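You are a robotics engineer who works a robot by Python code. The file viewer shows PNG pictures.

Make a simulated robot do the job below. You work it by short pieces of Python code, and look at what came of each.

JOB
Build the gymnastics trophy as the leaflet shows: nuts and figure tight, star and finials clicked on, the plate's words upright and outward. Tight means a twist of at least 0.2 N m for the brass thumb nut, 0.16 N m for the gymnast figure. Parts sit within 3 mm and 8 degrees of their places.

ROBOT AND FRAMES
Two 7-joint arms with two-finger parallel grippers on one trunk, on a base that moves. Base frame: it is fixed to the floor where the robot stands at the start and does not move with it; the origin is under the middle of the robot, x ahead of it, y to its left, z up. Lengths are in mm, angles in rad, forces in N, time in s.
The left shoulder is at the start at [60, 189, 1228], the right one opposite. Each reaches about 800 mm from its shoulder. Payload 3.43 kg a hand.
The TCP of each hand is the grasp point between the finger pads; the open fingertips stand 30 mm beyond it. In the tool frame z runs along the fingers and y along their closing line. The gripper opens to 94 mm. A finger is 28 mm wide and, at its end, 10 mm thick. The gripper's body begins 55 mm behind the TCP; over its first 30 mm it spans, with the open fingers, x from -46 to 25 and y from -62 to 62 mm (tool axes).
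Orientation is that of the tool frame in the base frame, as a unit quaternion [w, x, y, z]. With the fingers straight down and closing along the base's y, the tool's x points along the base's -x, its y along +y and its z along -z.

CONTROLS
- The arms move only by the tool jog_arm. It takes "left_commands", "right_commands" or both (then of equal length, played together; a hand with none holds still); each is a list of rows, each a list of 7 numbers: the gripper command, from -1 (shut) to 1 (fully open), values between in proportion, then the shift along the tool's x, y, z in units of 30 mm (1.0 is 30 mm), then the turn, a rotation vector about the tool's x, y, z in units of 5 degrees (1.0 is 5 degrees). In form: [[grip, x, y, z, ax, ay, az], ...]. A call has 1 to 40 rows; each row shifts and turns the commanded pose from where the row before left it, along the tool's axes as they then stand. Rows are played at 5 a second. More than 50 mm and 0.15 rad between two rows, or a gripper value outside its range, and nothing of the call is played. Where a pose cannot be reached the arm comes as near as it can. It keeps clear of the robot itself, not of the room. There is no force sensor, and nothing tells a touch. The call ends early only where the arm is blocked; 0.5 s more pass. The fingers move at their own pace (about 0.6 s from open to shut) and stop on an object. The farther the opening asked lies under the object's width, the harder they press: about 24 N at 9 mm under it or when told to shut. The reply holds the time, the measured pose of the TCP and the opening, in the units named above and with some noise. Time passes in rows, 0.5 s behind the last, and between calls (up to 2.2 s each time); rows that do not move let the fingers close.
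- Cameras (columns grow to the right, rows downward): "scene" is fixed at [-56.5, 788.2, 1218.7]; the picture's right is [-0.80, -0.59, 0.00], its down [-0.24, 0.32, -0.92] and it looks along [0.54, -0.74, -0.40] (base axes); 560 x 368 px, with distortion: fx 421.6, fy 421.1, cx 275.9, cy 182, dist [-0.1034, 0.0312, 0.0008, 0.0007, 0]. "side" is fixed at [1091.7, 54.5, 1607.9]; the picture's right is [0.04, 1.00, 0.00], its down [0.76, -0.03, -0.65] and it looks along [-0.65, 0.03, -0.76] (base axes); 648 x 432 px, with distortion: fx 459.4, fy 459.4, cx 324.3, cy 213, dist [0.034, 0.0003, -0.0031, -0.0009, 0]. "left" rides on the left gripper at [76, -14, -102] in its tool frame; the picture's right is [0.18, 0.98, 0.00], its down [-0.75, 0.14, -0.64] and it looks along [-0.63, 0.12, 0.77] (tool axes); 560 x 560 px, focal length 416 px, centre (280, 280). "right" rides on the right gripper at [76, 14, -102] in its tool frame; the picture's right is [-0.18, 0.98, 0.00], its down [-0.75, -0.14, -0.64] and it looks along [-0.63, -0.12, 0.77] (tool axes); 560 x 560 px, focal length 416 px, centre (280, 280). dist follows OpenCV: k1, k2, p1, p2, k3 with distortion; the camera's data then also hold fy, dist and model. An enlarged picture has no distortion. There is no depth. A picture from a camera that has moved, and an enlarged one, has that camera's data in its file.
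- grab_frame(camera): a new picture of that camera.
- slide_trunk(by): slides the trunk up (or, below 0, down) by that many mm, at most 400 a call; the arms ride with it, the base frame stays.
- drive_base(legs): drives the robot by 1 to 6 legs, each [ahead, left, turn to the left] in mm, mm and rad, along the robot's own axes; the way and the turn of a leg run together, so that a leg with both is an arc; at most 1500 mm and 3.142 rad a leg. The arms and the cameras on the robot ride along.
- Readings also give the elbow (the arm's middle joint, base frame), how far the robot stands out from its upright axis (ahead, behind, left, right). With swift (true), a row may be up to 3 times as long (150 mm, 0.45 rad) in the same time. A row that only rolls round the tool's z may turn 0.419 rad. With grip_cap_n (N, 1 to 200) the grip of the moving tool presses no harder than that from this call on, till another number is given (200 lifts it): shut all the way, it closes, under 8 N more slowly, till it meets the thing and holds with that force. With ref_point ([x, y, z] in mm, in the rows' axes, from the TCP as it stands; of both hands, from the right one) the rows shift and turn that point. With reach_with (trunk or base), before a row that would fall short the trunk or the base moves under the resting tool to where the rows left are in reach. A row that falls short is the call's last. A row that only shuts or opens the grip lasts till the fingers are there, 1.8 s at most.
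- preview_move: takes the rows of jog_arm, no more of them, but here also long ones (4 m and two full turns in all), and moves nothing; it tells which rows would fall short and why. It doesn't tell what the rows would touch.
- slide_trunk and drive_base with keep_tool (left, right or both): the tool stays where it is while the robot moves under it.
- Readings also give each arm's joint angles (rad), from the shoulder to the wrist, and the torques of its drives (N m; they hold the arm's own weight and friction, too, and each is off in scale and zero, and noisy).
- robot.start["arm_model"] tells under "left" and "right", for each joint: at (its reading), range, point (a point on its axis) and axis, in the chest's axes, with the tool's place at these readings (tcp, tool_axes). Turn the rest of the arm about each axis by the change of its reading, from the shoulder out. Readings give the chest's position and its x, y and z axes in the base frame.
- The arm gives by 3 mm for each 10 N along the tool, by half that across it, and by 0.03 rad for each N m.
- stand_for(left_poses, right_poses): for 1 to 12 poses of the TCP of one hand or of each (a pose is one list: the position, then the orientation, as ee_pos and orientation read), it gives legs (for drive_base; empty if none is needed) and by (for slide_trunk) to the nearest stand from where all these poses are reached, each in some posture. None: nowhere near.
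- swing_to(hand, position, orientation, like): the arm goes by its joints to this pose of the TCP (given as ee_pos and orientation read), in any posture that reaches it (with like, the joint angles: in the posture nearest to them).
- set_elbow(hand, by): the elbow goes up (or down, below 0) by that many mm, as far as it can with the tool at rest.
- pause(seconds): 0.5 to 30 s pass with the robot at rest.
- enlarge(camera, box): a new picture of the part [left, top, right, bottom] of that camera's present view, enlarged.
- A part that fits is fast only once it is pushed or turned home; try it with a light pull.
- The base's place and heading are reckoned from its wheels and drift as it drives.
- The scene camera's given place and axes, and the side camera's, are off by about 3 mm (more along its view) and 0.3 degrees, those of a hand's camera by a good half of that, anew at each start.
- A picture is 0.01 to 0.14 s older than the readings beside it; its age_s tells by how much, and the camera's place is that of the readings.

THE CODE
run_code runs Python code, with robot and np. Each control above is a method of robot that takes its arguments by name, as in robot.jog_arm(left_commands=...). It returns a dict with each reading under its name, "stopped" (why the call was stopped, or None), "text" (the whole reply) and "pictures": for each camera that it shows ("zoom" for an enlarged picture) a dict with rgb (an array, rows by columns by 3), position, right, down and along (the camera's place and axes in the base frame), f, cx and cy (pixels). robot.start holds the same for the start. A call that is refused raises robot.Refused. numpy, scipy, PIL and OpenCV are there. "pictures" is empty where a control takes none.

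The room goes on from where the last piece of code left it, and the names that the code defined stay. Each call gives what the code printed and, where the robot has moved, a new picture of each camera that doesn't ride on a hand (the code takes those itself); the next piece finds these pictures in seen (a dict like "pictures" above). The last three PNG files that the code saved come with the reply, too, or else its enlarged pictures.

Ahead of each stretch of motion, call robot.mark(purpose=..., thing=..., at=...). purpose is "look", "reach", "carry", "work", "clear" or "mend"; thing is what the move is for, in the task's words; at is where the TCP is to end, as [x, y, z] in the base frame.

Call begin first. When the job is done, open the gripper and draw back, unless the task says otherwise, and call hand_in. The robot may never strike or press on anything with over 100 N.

Request:
begin()

```text
The code runs in /workdir/runs/start0.
clock: 0.0
left_ee_pos: [336.9, 338.2, 1011.7]
left_orientation: [-0.001, 0.0, 1.0, 0.0]
left_width: 93.9
left_joint angles: [0.497, 0.22, 0.674, 1.862, 0.0, 0.386, -0.497]
left_joint torques: [0.58, -8.56, -7.58, -2.58, 0.01, 0.06, 0.05]
left_elbow: [217.2, 273.1, 1455.5]
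right_ee_pos: [388.9, -330.2, 1071.7]
right_orientation: [-0.001, 0.0, 1.0, 0.0]
right_width: 93.8
right_joint angles: [0.407, 0.318, 0.36, 1.868, 0.0, 0.599, -0.408]
right_joint torques: [-0.27, -11.03, -8.54, -3.73, 0.09, 0.02, -0.04]
right_elbow: [221.2, -257.6, 1482.4]
trunk travel left (down, up): [-800.0, 190.0]
robot x, y, heading: [3.6, -1.5, -0.0]
stands out: [442.0, 230.0, 401.0, 392.0]
chest position: [2.3, 1.0, 1227.0]
chest axes: [[1.0, 0.0, -0.0013], [0.0, 1.0, 0.0], [0.0013, 0.0, 1.0]]
at 0 s; pictures: scene, side
```

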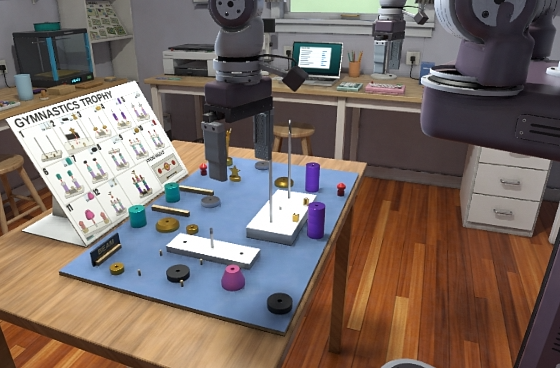

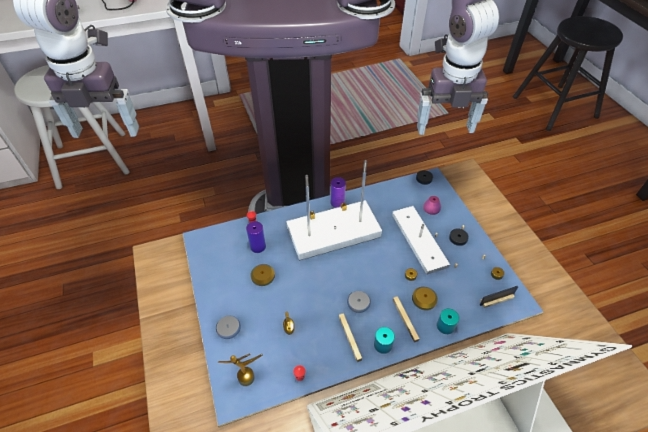

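```python
import numpy as np, os
from PIL import Image
print(robot.start.keys())
print(robot.start['text'])
for k,v in robot.start['pictures'].items():
    print(k,{a:(b if a!='rgb' else b.shape) for a,b in v.items()})
print(robot.start['arm_model'])
r=robot.enlarge(camera='scene',box=[0,75,195,255])
z=r['pictures']['zoom']; print({a:(b if a!='rgb' else b.shape) for a,b in z.items()})
Image.fromarray(z['rgb']).save('leaf.png')
```

```text
dict_keys(['stopped', 'text', 'clock', 'left_ee_pos', 'left_orientation', 'left_width', 'left_joint angles', 'left_joint torques', 'left_elbow', 'right_ee_pos', 'right_orientation', 'right_width', 'right_joint angles', 'right_joint torques', 'right_elbow', 'trunk travel left (down, up)', 'robot x, y, heading', 'stands out', 'chest position', 'chest axes', 'pictures', 'arm_model'])
clock: 0.0
left_ee_pos: [336.9, 338.2, 1011.7]
left_orientation: [-0.001, 0.0, 1.0, 0.0]
left_width: 93.9
left_joint angles: [0.497, 0.22, 0.674, 1.862, 0.0, 0.386, -0.497]
left_joint torques: [0.58, -8.56, -7.58, -2.58, 0.01, 0.06, 0.05]
left_elbow: [217.2, 273.1, 1455.5]
right_ee_pos: [388.9, -330.2, 1071.7]
right_orientation: [-0.001, 0.0, 1.0, 0.0]
right_width: 93.8
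right_joint angles: [0.407, 0.318, 0.36, 1.868, 0.0, 0.599, -0.408]
right_joint torques: [-0.27, -11.03, -8.54, -3.73, 0.09, 0.02, -0.04]
right_elbow: [221.2, -257.6, 1482.4]
trunk travel left (down, up): [-800.0, 190.0]
robot x, y, heading: [3.6, -1.5, -0.0]
stands out: [442.0, 230.0, 401.0, 392.0]
chest position: [2.3, 1.0, 1227.0]
chest axes: [[1.0, 0.0, -0.0013], [0.0, 1.0, 0.0], [0.0013, 0.0, 1.0]]
scene {'position': array([ -56.5,  788.2, 1218.7]), 'right': array([-0.8045, -0.594 ,  0.    ]), 'down': array([-0.2385,  0.323 , -0.9159]), 'along': array([ 0.544 , -0.7368, -0.4015]), 'f': 421.6, 'cx': 275.9, 'cy': 182.0, 'fy': 421.1, 'dist': array([-0.1034,  0.0312,  0.0008,  0.0007,  0.    ]), 'model': 'radial', 'age_s': 0.049, 'rgb': (368, 560, 3)}
right {'position': array([ 313. , -315.9, 1174.1]), 'right': array([0.1841, 0.9829, 0.0014]), 'down': array([ 0.7534, -0.142 ,  0.642 ]), 'along': array([ 0.6313, -0.1172, -0.7667]), 'f': 415.8, 'cx': 280.0, 'cy': 280.0, 'age_s': 0.033, 'rgb': (560, 560, 3)}
left {'position': array([ 259.4,  324. , 1114.4]), 'right': array([-1.841e-01,  9.829e-01,  7.000e-04]), 'down': array([0.7542, 0.1408, 0.6414]), 'along': array([ 0.6303,  0.1186, -0.7672]), 'f': 415.8, 'cx': 280.0, 'cy': 280.0, 'age_s': 0.038, 'rgb': (560, 560, 3)}
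side {'position': array([1091.7,   54.5, 1607.9]), 'right': array([0.044, 0.999, 0.   ]), 'down': array([ 0.7618, -0.0335, -0.6469]), 'along': array([-0.6463,  0.0284, -0.7626]), 'f': 459.4, 'cx': 324.3, 'cy': 213.0, 'fy': 459.4, 'dist': array([ 0.034 ,  0.0003, -0.0031, -0.0009,  0.    ]), 'model': 'radial', 'age_s': 0.042, 'rgb': (432, 648, 3)}
{'left': {'at': [0.49707, 0.21939, 0.67317, 1.86262, 0.0, 0.38607, -0.49707], 'range': [[-2.25147, 2.25147], [-0.31416, 2.70526], [-0.45379, 1.65806], [0.03491, 2.56563], [-2.86234, 2.86234], [-2.00713, 0.95993], [-3.00197, 3.00197]], 'point': [[58.6, 188.8, -99.5], [58.4, 188.8, 0.5], [88.6, 205.2, 155.5], [216.3, 274.6, 228.2], [273.3, 305.4, 161.2], [334.4, 338.5, -9.1], [334.5, 338.5, -79.1]], 'axis': [[-0.0013, 0.0, 1.0], [-0.4769, 0.879, -0.0006], [-0.4769, 0.879, -0.0006], [-0.4769, 0.879, -0.0006], [-0.3324, -0.1797, 0.9258], [-0.4768, 0.879, -0.0006], [-0.0015, -0.0002, 1.0]], 'slides': [False, False, False, False, False, False, False], 'tcp': [334.8, 338.6, -214.1], 'tool_axes': [[-1.0, 0.0, -0.0015], [0.0, 1.0, 0.0002], [0.0015, 0.0002, -1.0]]}, 'right': {'at': [0.40753, 0.31713, 0.35901, 1.8668, 0.00017, 0.5983, -0.40753], 'range': [[-2.25147, 2.25147], [-0.31416, 2.70526], [-0.45379, 1.65806], [0.03491, 2.56563], [-2.86234, 2.86234], [-2.00713, 0.95993], [-3.00197, 3.00197]], 'point': [[58.6, -188.9, -99.5], [58.4, -188.9, 0.5], [103.7, -208.5, 151.4], [219.6, -258.6, 253.6], [290.8, -289.3, 201.8], [386.1, -330.4, 49.9], [386.2, -330.3, -20.1]], 'axis': [[0.0013, 0.0, -1.0], [0.3963, 0.9181, 0.0006], [0.3963, 0.9181, 0.0006], [0.3963, 0.9181, 0.0006], [0.5184, -0.2233, -0.8255], [0.3964, 0.9181, 0.0006], [0.0016, 0.0, -1.0]], 'slides': [False, False, False, False, False, False, False], 'tcp': [386.4, -330.3, -155.1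], 'tool_axes': [[-1.0, 0.0, -0.0016], [0.0, 1.0, 0.0], [0.0016, 0.0, -1.0]]}}
{'position': array([ -56.5,  788.2, 1218.7]), 'right': array([-0.8045, -0.594 ,  0.    ]), 'down': array([-0.2385,  0.323 , -0.9159]), 'along': array([ 0.544 , -0.7368, -0.4015]), 'f': 822.9, 'cx': 592.6, 'cy': 220.0, 'age_s': 0.049, 'rgb': (369, 560, 3)}
at 0 s; pictures: leaf.png
```

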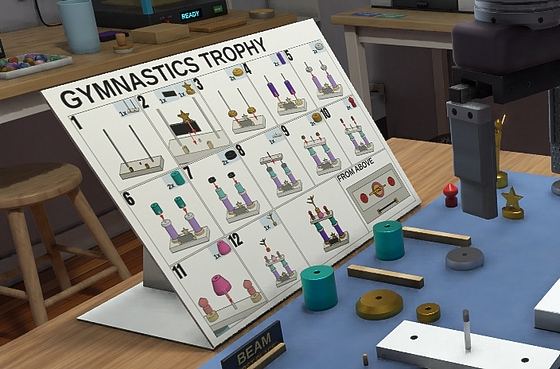

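```python
def zoom(cam,box):
    return robot.enlarge(camera=cam,box=[int(b) for b in box])['pictures']['zoom']
def grab(cam):
    return robot.grab_frame(camera=cam)['pictures'][cam]
def save(p,name,s=1):
    im=Image.fromarray(p['rgb'] if isinstance(p,dict) else p)
    if s!=1: im=im.resize((int(im.width*s),int(im.height*s)),Image.LANCZOS)
    im.save(name)
L0=grab('left');R0=grab('right')
save(L0,'l.png',1.5);save(R0,'r.png',1.5)
z=zoom('scene',[15,110,108,171]); print(z['rgb'].shape,z['f']); save(z,'z.png',2)
```

```text
(369, 560, 3) 2327.3
at 0 s; pictures: l.png, r.png, z.png
```

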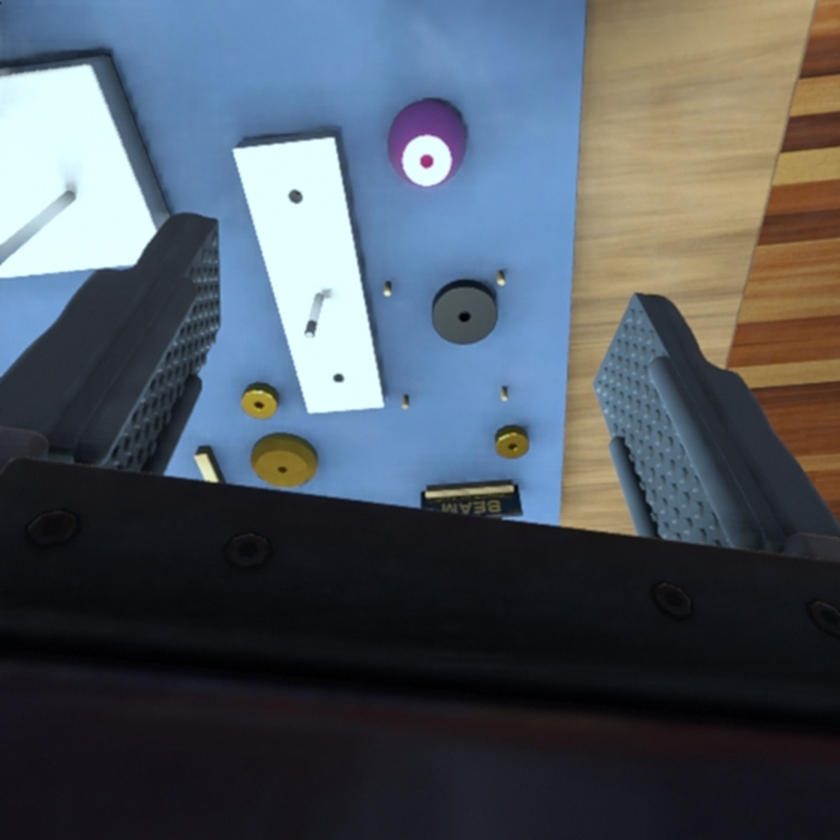

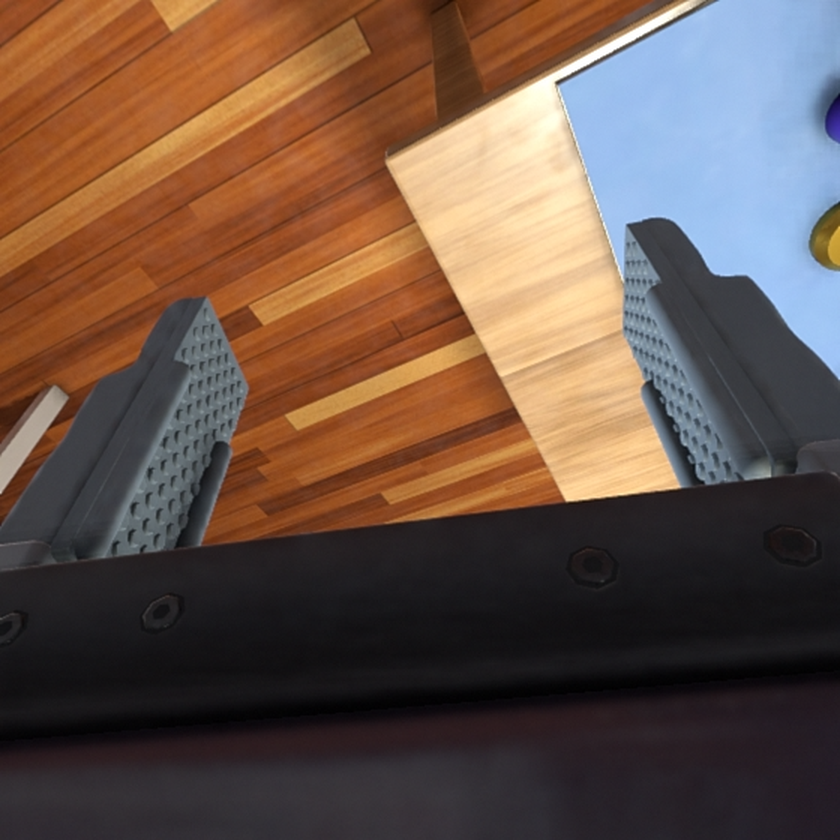

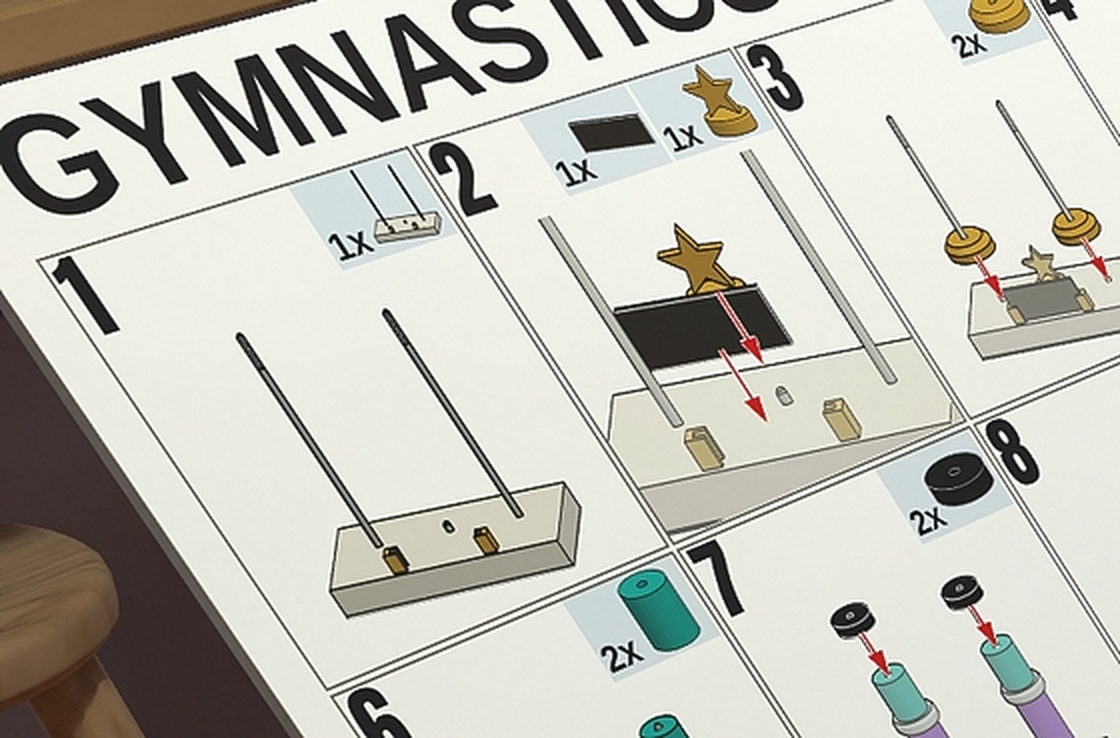

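```python
import cv2
def proj(p,X):
    X=np.atleast_2d(np.asarray(X,float))-p['position']
    x=X@p['right'];y=X@p['down'];zz=X@p['along']
    x=x/zz;y=y/zz
    if 'dist' in p:
        k1,k2,p1,p2,k3=p['dist'];r2=x*x+y*y
        s=1+k1*r2+k2*r2*r2+k3*r2**3
        x,y=x*s+2*p1*x*y+p2*(r2+2*x*x), y*s+p1*(r2+2*y*y)+2*p2*x*y
    return np.squeeze(np.stack([p['cx']+p['f']*x,p['cy']+p.get('fy',p['f'])*y],-1))
def ray(p,uv):
    u,v=uv
    if 'dist' in p:
        K=np.array([[p['f'],0,p['cx']],[0,p['fy'],p['cy']],[0,0,1]])
        x,y=cv2.undistortPoints(np.array([[[u,v]]],float),K,np.array(p['dist']))[0,0]
    else: x=(u-p['cx'])/p['f'];y=(v-p['cy'])/p['f']
    d=p['along']+x*p['right']+y*p['down']
    return np.array(p['position'],float),d/np.linalg.norm(d)
def onz(p,uv,z):
    o,d=ray(p,uv); return o+d*(z-o[2])/d[2]
def tri(obs):
    A=np.zeros((3,3));b=np.zeros(3);rs=[ray(p,uv) for p,uv in obs]
    for o,d in rs:
        M=np.eye(3)-np.outer(d,d);A+=M;b+=M@o
    X=np.linalg.solve(A,b)
    return X,[round(float(np.linalg.norm(np.cross(X-o,d))),2) for o,d in rs]
def mosaic(cam,box,F,tw=90,th=60):
    # virtual pinhole picture w/ focal F
    ref=robot.start['pictures'][cam]
    tiles=[]
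    for y in range(box[1],box[3],th-14):
        for x in range(box[0],box[2],tw-14):
            x2=min(x+tw,ref['rgb'].shape[1]);y2=min(y+th,ref['rgb'].shape[0])
            tiles.append(zoom(cam,[x2-tw,y2-th,x2,y2]))
    cs=[];
    for t in tiles:
        h,w=t['rgb'].shape[:2]
        cs+= [((0-t['cx'])/t['f'],(0-t['cy'])/t['f']),((w-t['cx'])/t['f'],(h-t['cy'])/t['f'])]
    cs=np.array(cs)*F; lo=cs.min(0);hi=cs.max(0)
    W,H=(hi-lo).astype(int)
    acc=np.zeros((H,W,3));wt=np.zeros((H,W,1))
    for t in tiles:
        h,w=t['rgb'].shape[:2];s=F/t['f']
        M=np.array([[s,0,-t['cx']*s-lo[0]],[0,s,-t['cy']*s-lo[1]]])
        m=np.minimum.outer(np.minimum(np.arange(h),np.arange(h)[::-1]),np.minimum(np.arange(w),np.arange(w)[::-1])).astype(np.float32)
        mm=cv2.warpAffine(m,M,(W,H))[...,None]
        acc+=cv2.warpAffine(t['rgb'].astype(np.float32),M,(W,H),flags=cv2.INTER_CUBIC)*mm;wt+=mm
    out={k:tiles[0][k] for k in ('position','right','down','along')}
    out.update(f=F,cx=-lo[0],cy=-lo[1],rgb=np.clip(acc/np.maximum(wt,1e-6),0,255).astype(np.uint8))
    return out
LM=mosaic('scene',[5,75,200,255],2600)
print(LM['rgb'].shape); save(LM,'leaf.png')
```

```text
(1290, 1581, 3)
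at 0 s; pictures: leaf.png
```

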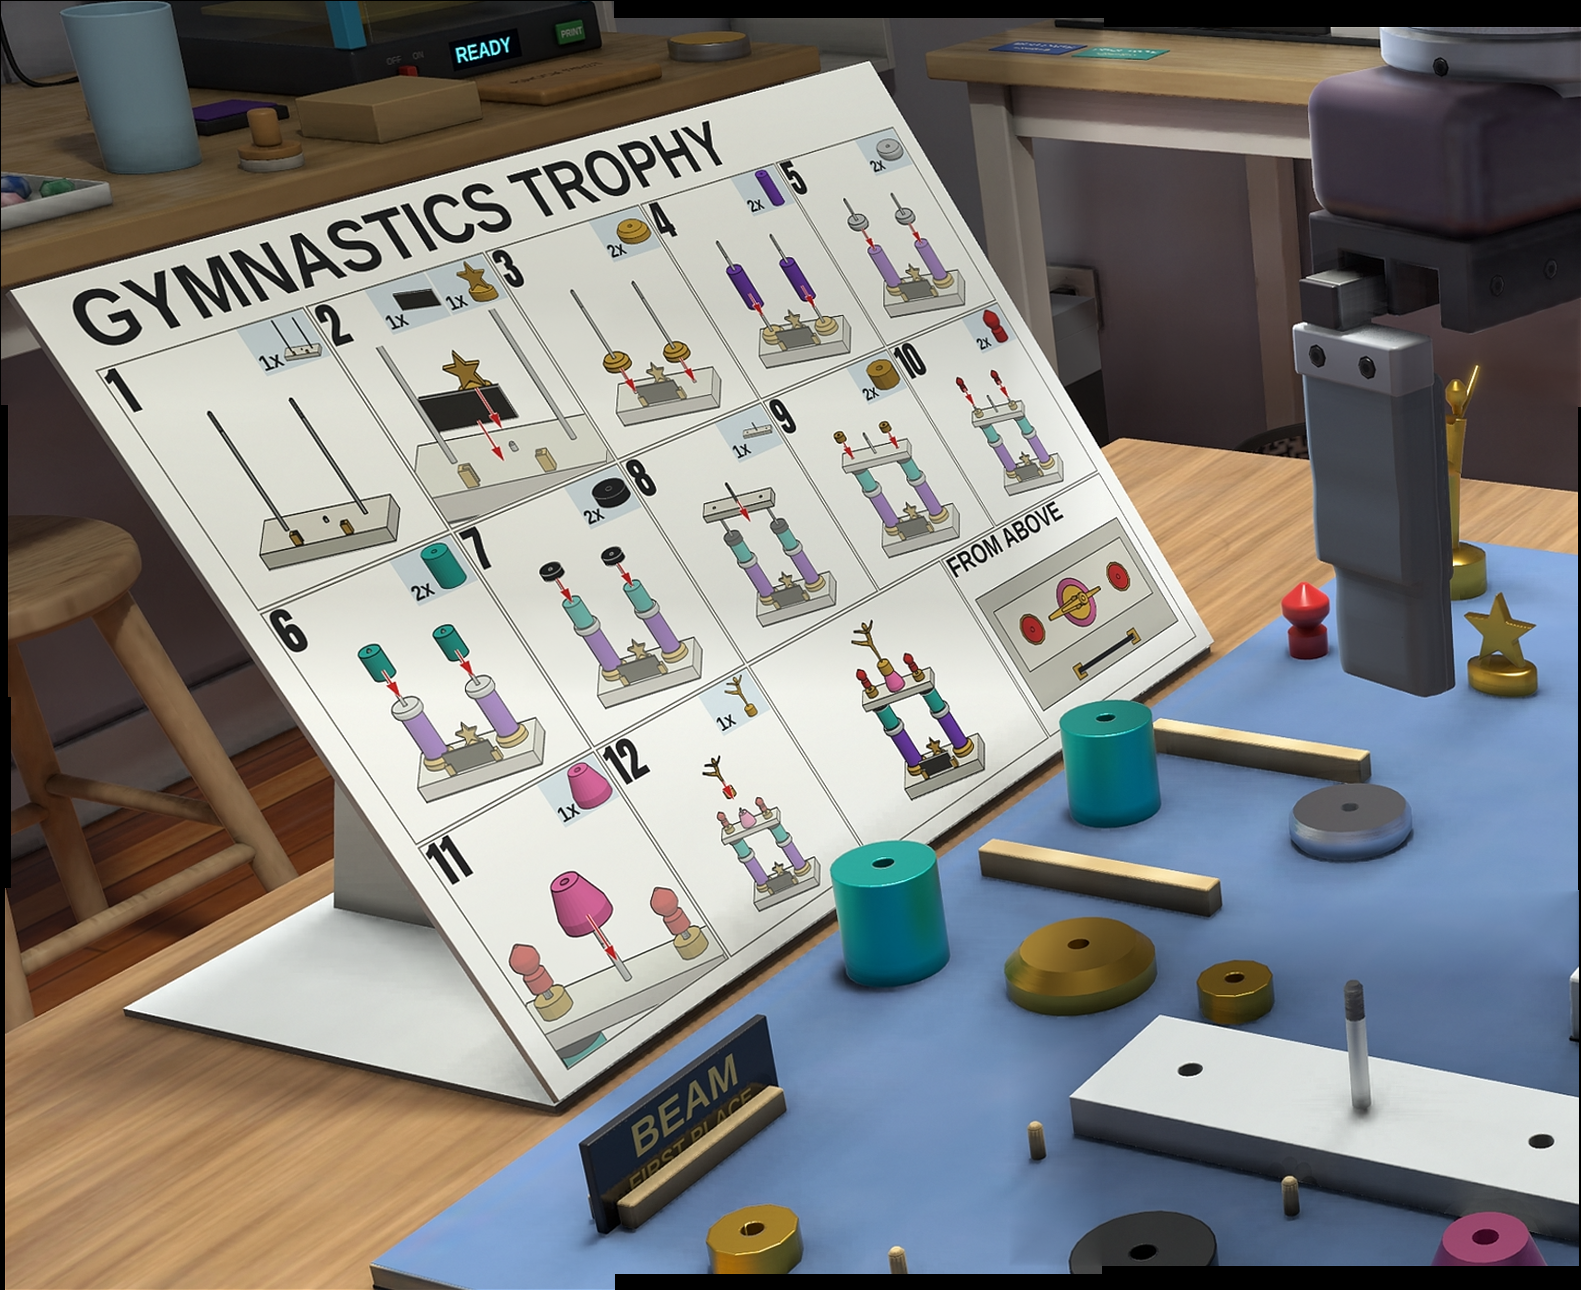

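```python
src=np.float32([[10,291],[868,62],[1212,648],[556,1104]])
W,H=2000,1450
Hm=cv2.getPerspectiveTransform(src,np.float32([[0,0],[W,0],[W,H],[0,H]]))
rect=cv2.warpPerspective(LM['rgb'],Hm,(W,H),flags=cv2.INTER_CUBIC)
save(rect,'leafrect.png')
SM=mosaic('scene',[55,110,370,340],2500); save(SM,'sm.png')
DM=mosaic('side',[180,150,545,425],2500,tw=108,th=72); save(DM,'dm.png')
print(SM['rgb'].shape,DM['rgb'].shape)
```

```text
(1509, 2442, 3) (1534, 2109, 3)
at 0 s; pictures: leafrect.png
```

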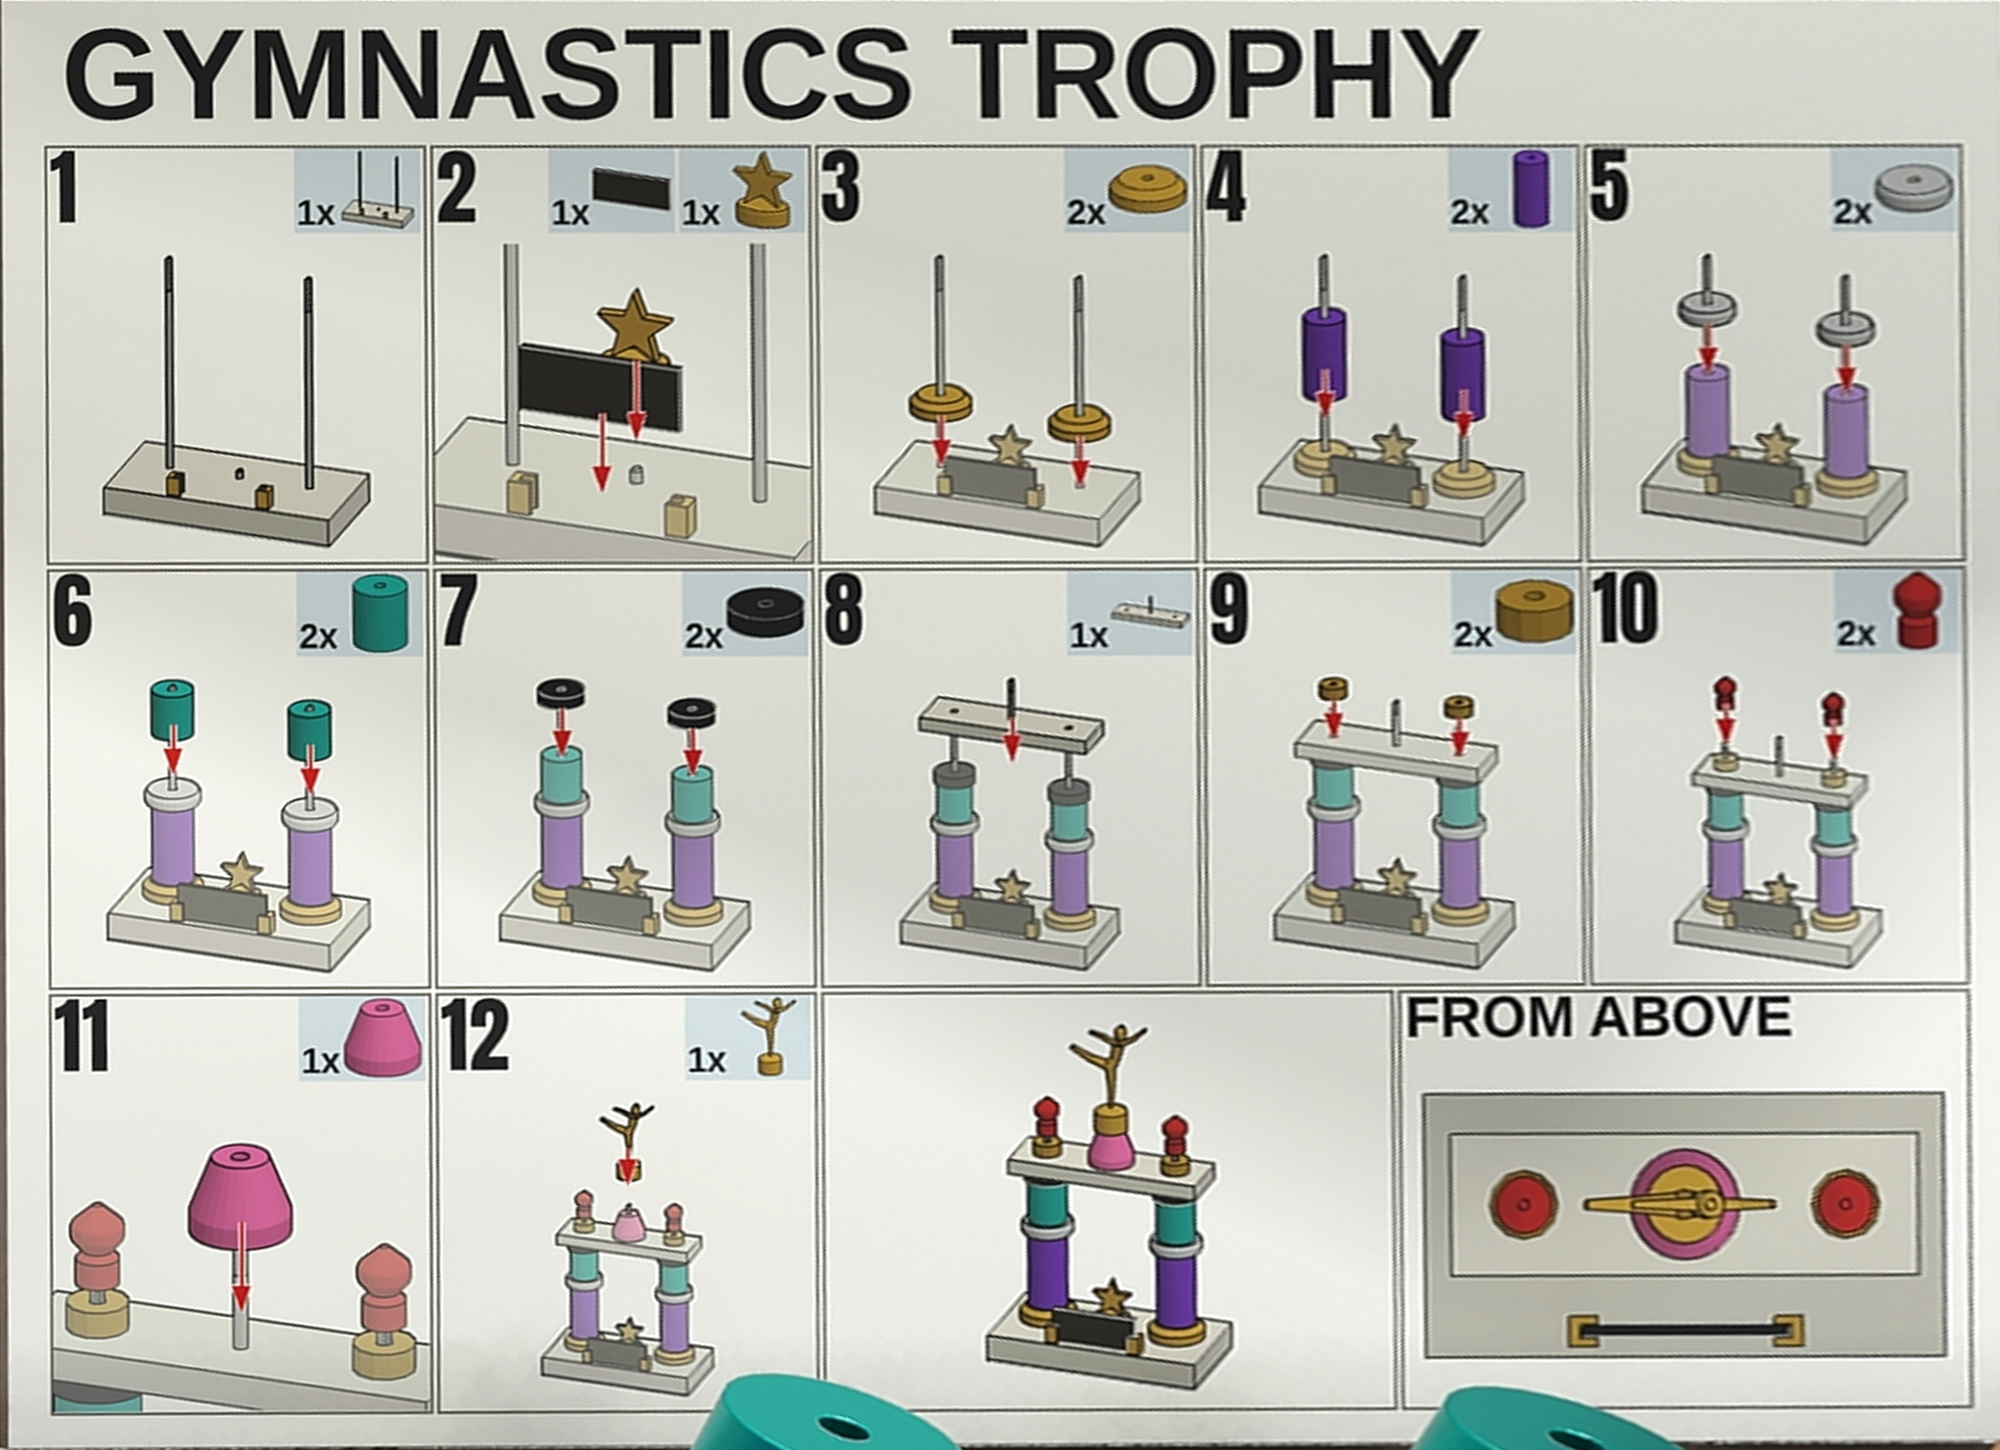

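View /workdir/runs/start0/sm.png

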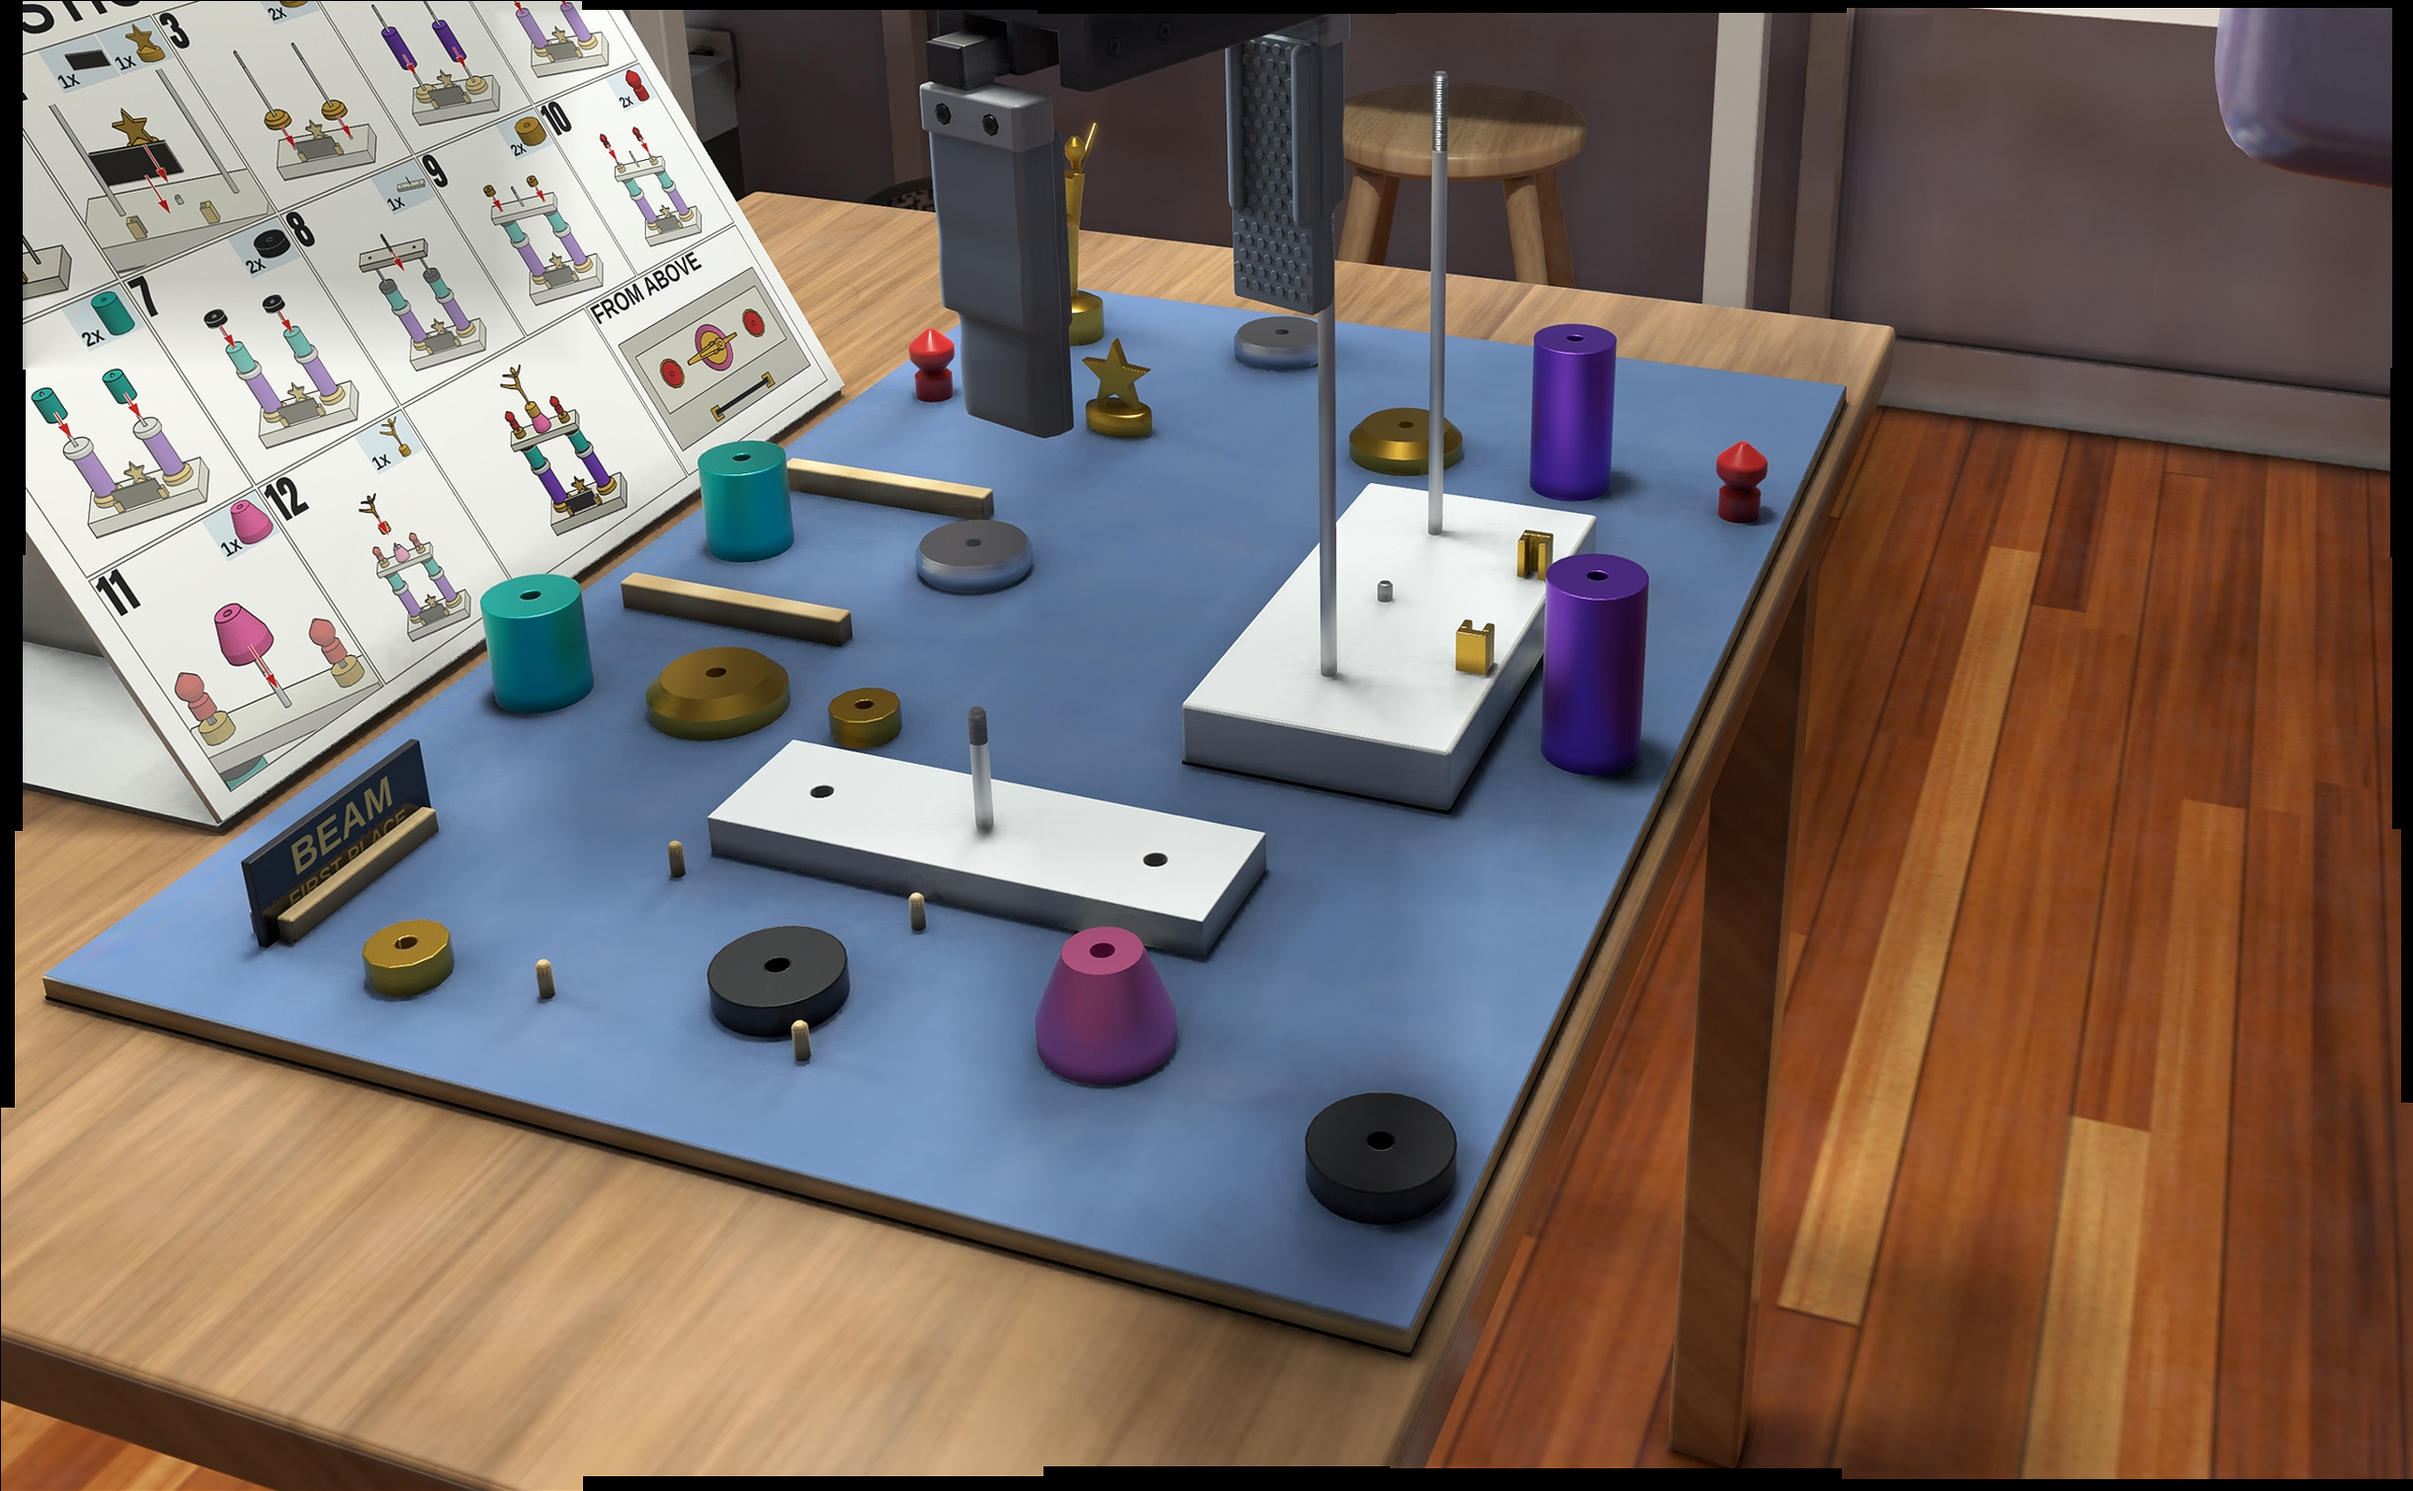

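View /workdir/runs/start0/dm.png

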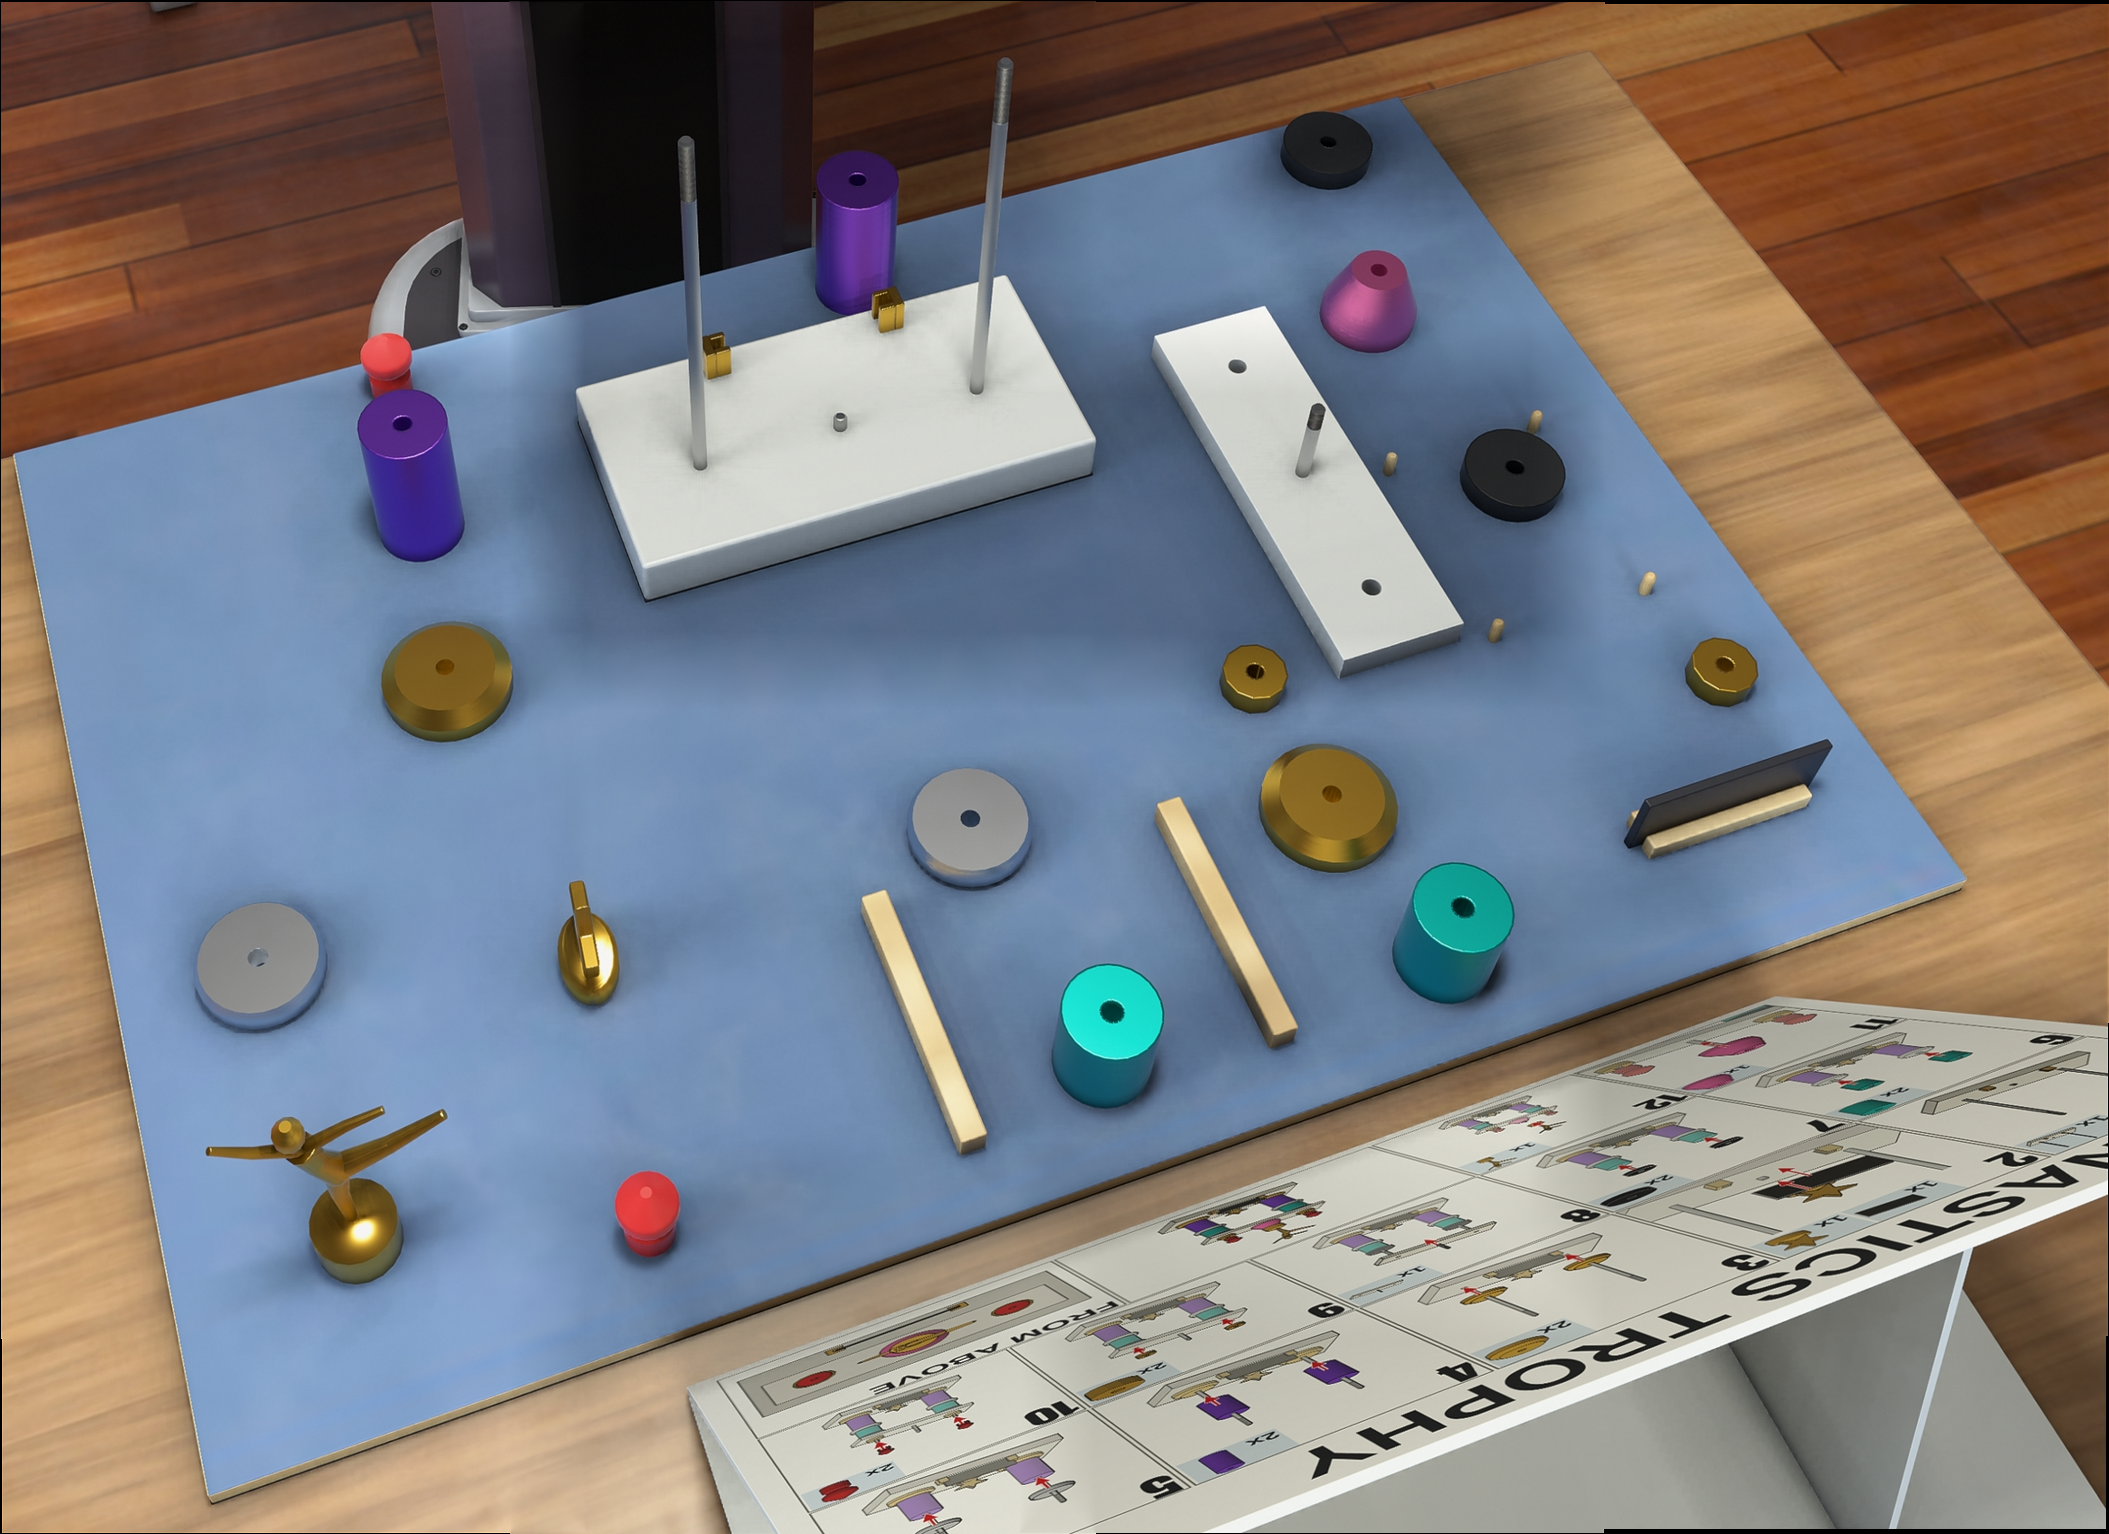

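```python
F={ 'purpA':((1616,582),(857,180)),'purpB':((1593,342),(402,423)),'tealA':((537,602),(1462,907)),'tealB':((751,463),(1112,1011)),
'goldA':((724,680),(1331,794)),'goldB':((1422,429),(445,666)),'silvA':((985,549),(970,818)),'silvB':((1297,336),(258,957)),
'blkA':((786,976),(1515,467)),'blkB':((1397,1154),(1328,142)),'nutA':((874,712),(1255,671)),'nutB':((411,953),(1724,664)),
'pink':((1115,961),(1379,270)),'dh1':((832,801),(1371,587)),'dh2':((1169,870),(1237,366)),
'dc1':((802,749),(1341,661)),'dc2':((717,826),(1463,623)),'dc3':((1218,934),(1265,306)),'dc4':((1281,844),(1153,338)),
'rodRtop':((1458,74),(686,140)),'rodRbot':((1452,538),(700,465)),'rodLbot':((1344,681),(977,389)),'peg':((1401,590),(840,416)),
'stud':((989,718),(1318,407)),'finA':((1764,448),(385,341)),'finB':((942,333),(646,1192)),
'b1':((1198,713),(1095,439)),'b2':((1467,763),(1006,276)),'b3':((1614,522),(577,391)),'b4':((1386,490),(645,567)),
'm1':((44,988),(1965,881)),'m2':((1427,1346),(1402,98)),'m3':((1868,391),(14,454))}
for k,(a,b) in F.items():
    X,e=tri([(SM,a),(DM,b)]);print(k,X.round(1),e)
HL=mosaic('left',[0,20,400,360],1300,tw=180,th=180); save(HL,'hl.png');print(HL['rgb'].shape)
```

```text
purpA [336.1 118.9 827.2] [2.04, 2.04]
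purpB [462.9 -70.8 827.3] [1.68, 1.68]
tealA [677.5 314.4 796.9] [1.59, 1.59]
tealB [711.3 184.4 796.8] [1.7, 1.7]
goldA [615.  283.3 770.9] [1.68, 1.68]
goldB [542.2 -56.2 771.5] [1.77, 1.77]
silvA [617.9 145.3 768.9] [1.69, 1.69]
silvB [ 663.3 -119.3  768.9] [1.81, 1.81]
blkA [460.3 390.8 768. ] [2.04, 2.04]
blkB [263.9 347.7 768.1] [2.41, 2.41]
nutA [556.8 264.2 768.2] [1.88, 1.88]
nutB [562.  450.8 768.1] [1.83, 1.83]
pink [364.7 348.1 789. ] [2.22, 2.22]
dh1 [520.5 317.2 770.7] [1.96, 1.96]
dh2 [401.7 281.8 770.7] [2.05, 2.05]
dc1 [555.2 298.9 770.1] [1.45, 1.45]
dc2 [539.5 350.5 770.7] [2.06, 2.06]
dc3 [367.  299.7 770.3] [2.49, 2.49]
dc4 [383.1 247.6 769.8] [2.2, 2.2]
rodRtop [454.   47.  972.5] [1.62, 1.62]
rodRbot [454.4  46.9 782.2] [1.97, 1.97]
rodLbot [418.8 165.9 782.2] [2.04, 2.04]
peg [436.4 106.3 788.9] [1.78, 1.78]
stud [461.  299.2 814.6] [2.01, 2.01]
finA [387.3 -86.9 791. ] [2.59, 2.59]
finB [765.8  22.  791.1] [1.8, 1.8]
b1 [447.3 212.9 781.1] [2.07, 2.07]
b2 [352.9 184.9 780.6] [2.48, 2.48]
b3 [410.9  -5.  781.3] [2.5, 2.5]
b4 [504.3  23.5 781. ] [2.03, 2.03]
m1 [654.4 519.5 755.7] [1.93, 1.93]
m2 [223.3 392.5 756.8] [3.61, 3.61]
m3 [ 415.3 -248.5  756.7] [2.27, 2.27]
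(1600, 1600, 3)
at 0 s; pictures: hl.png
```

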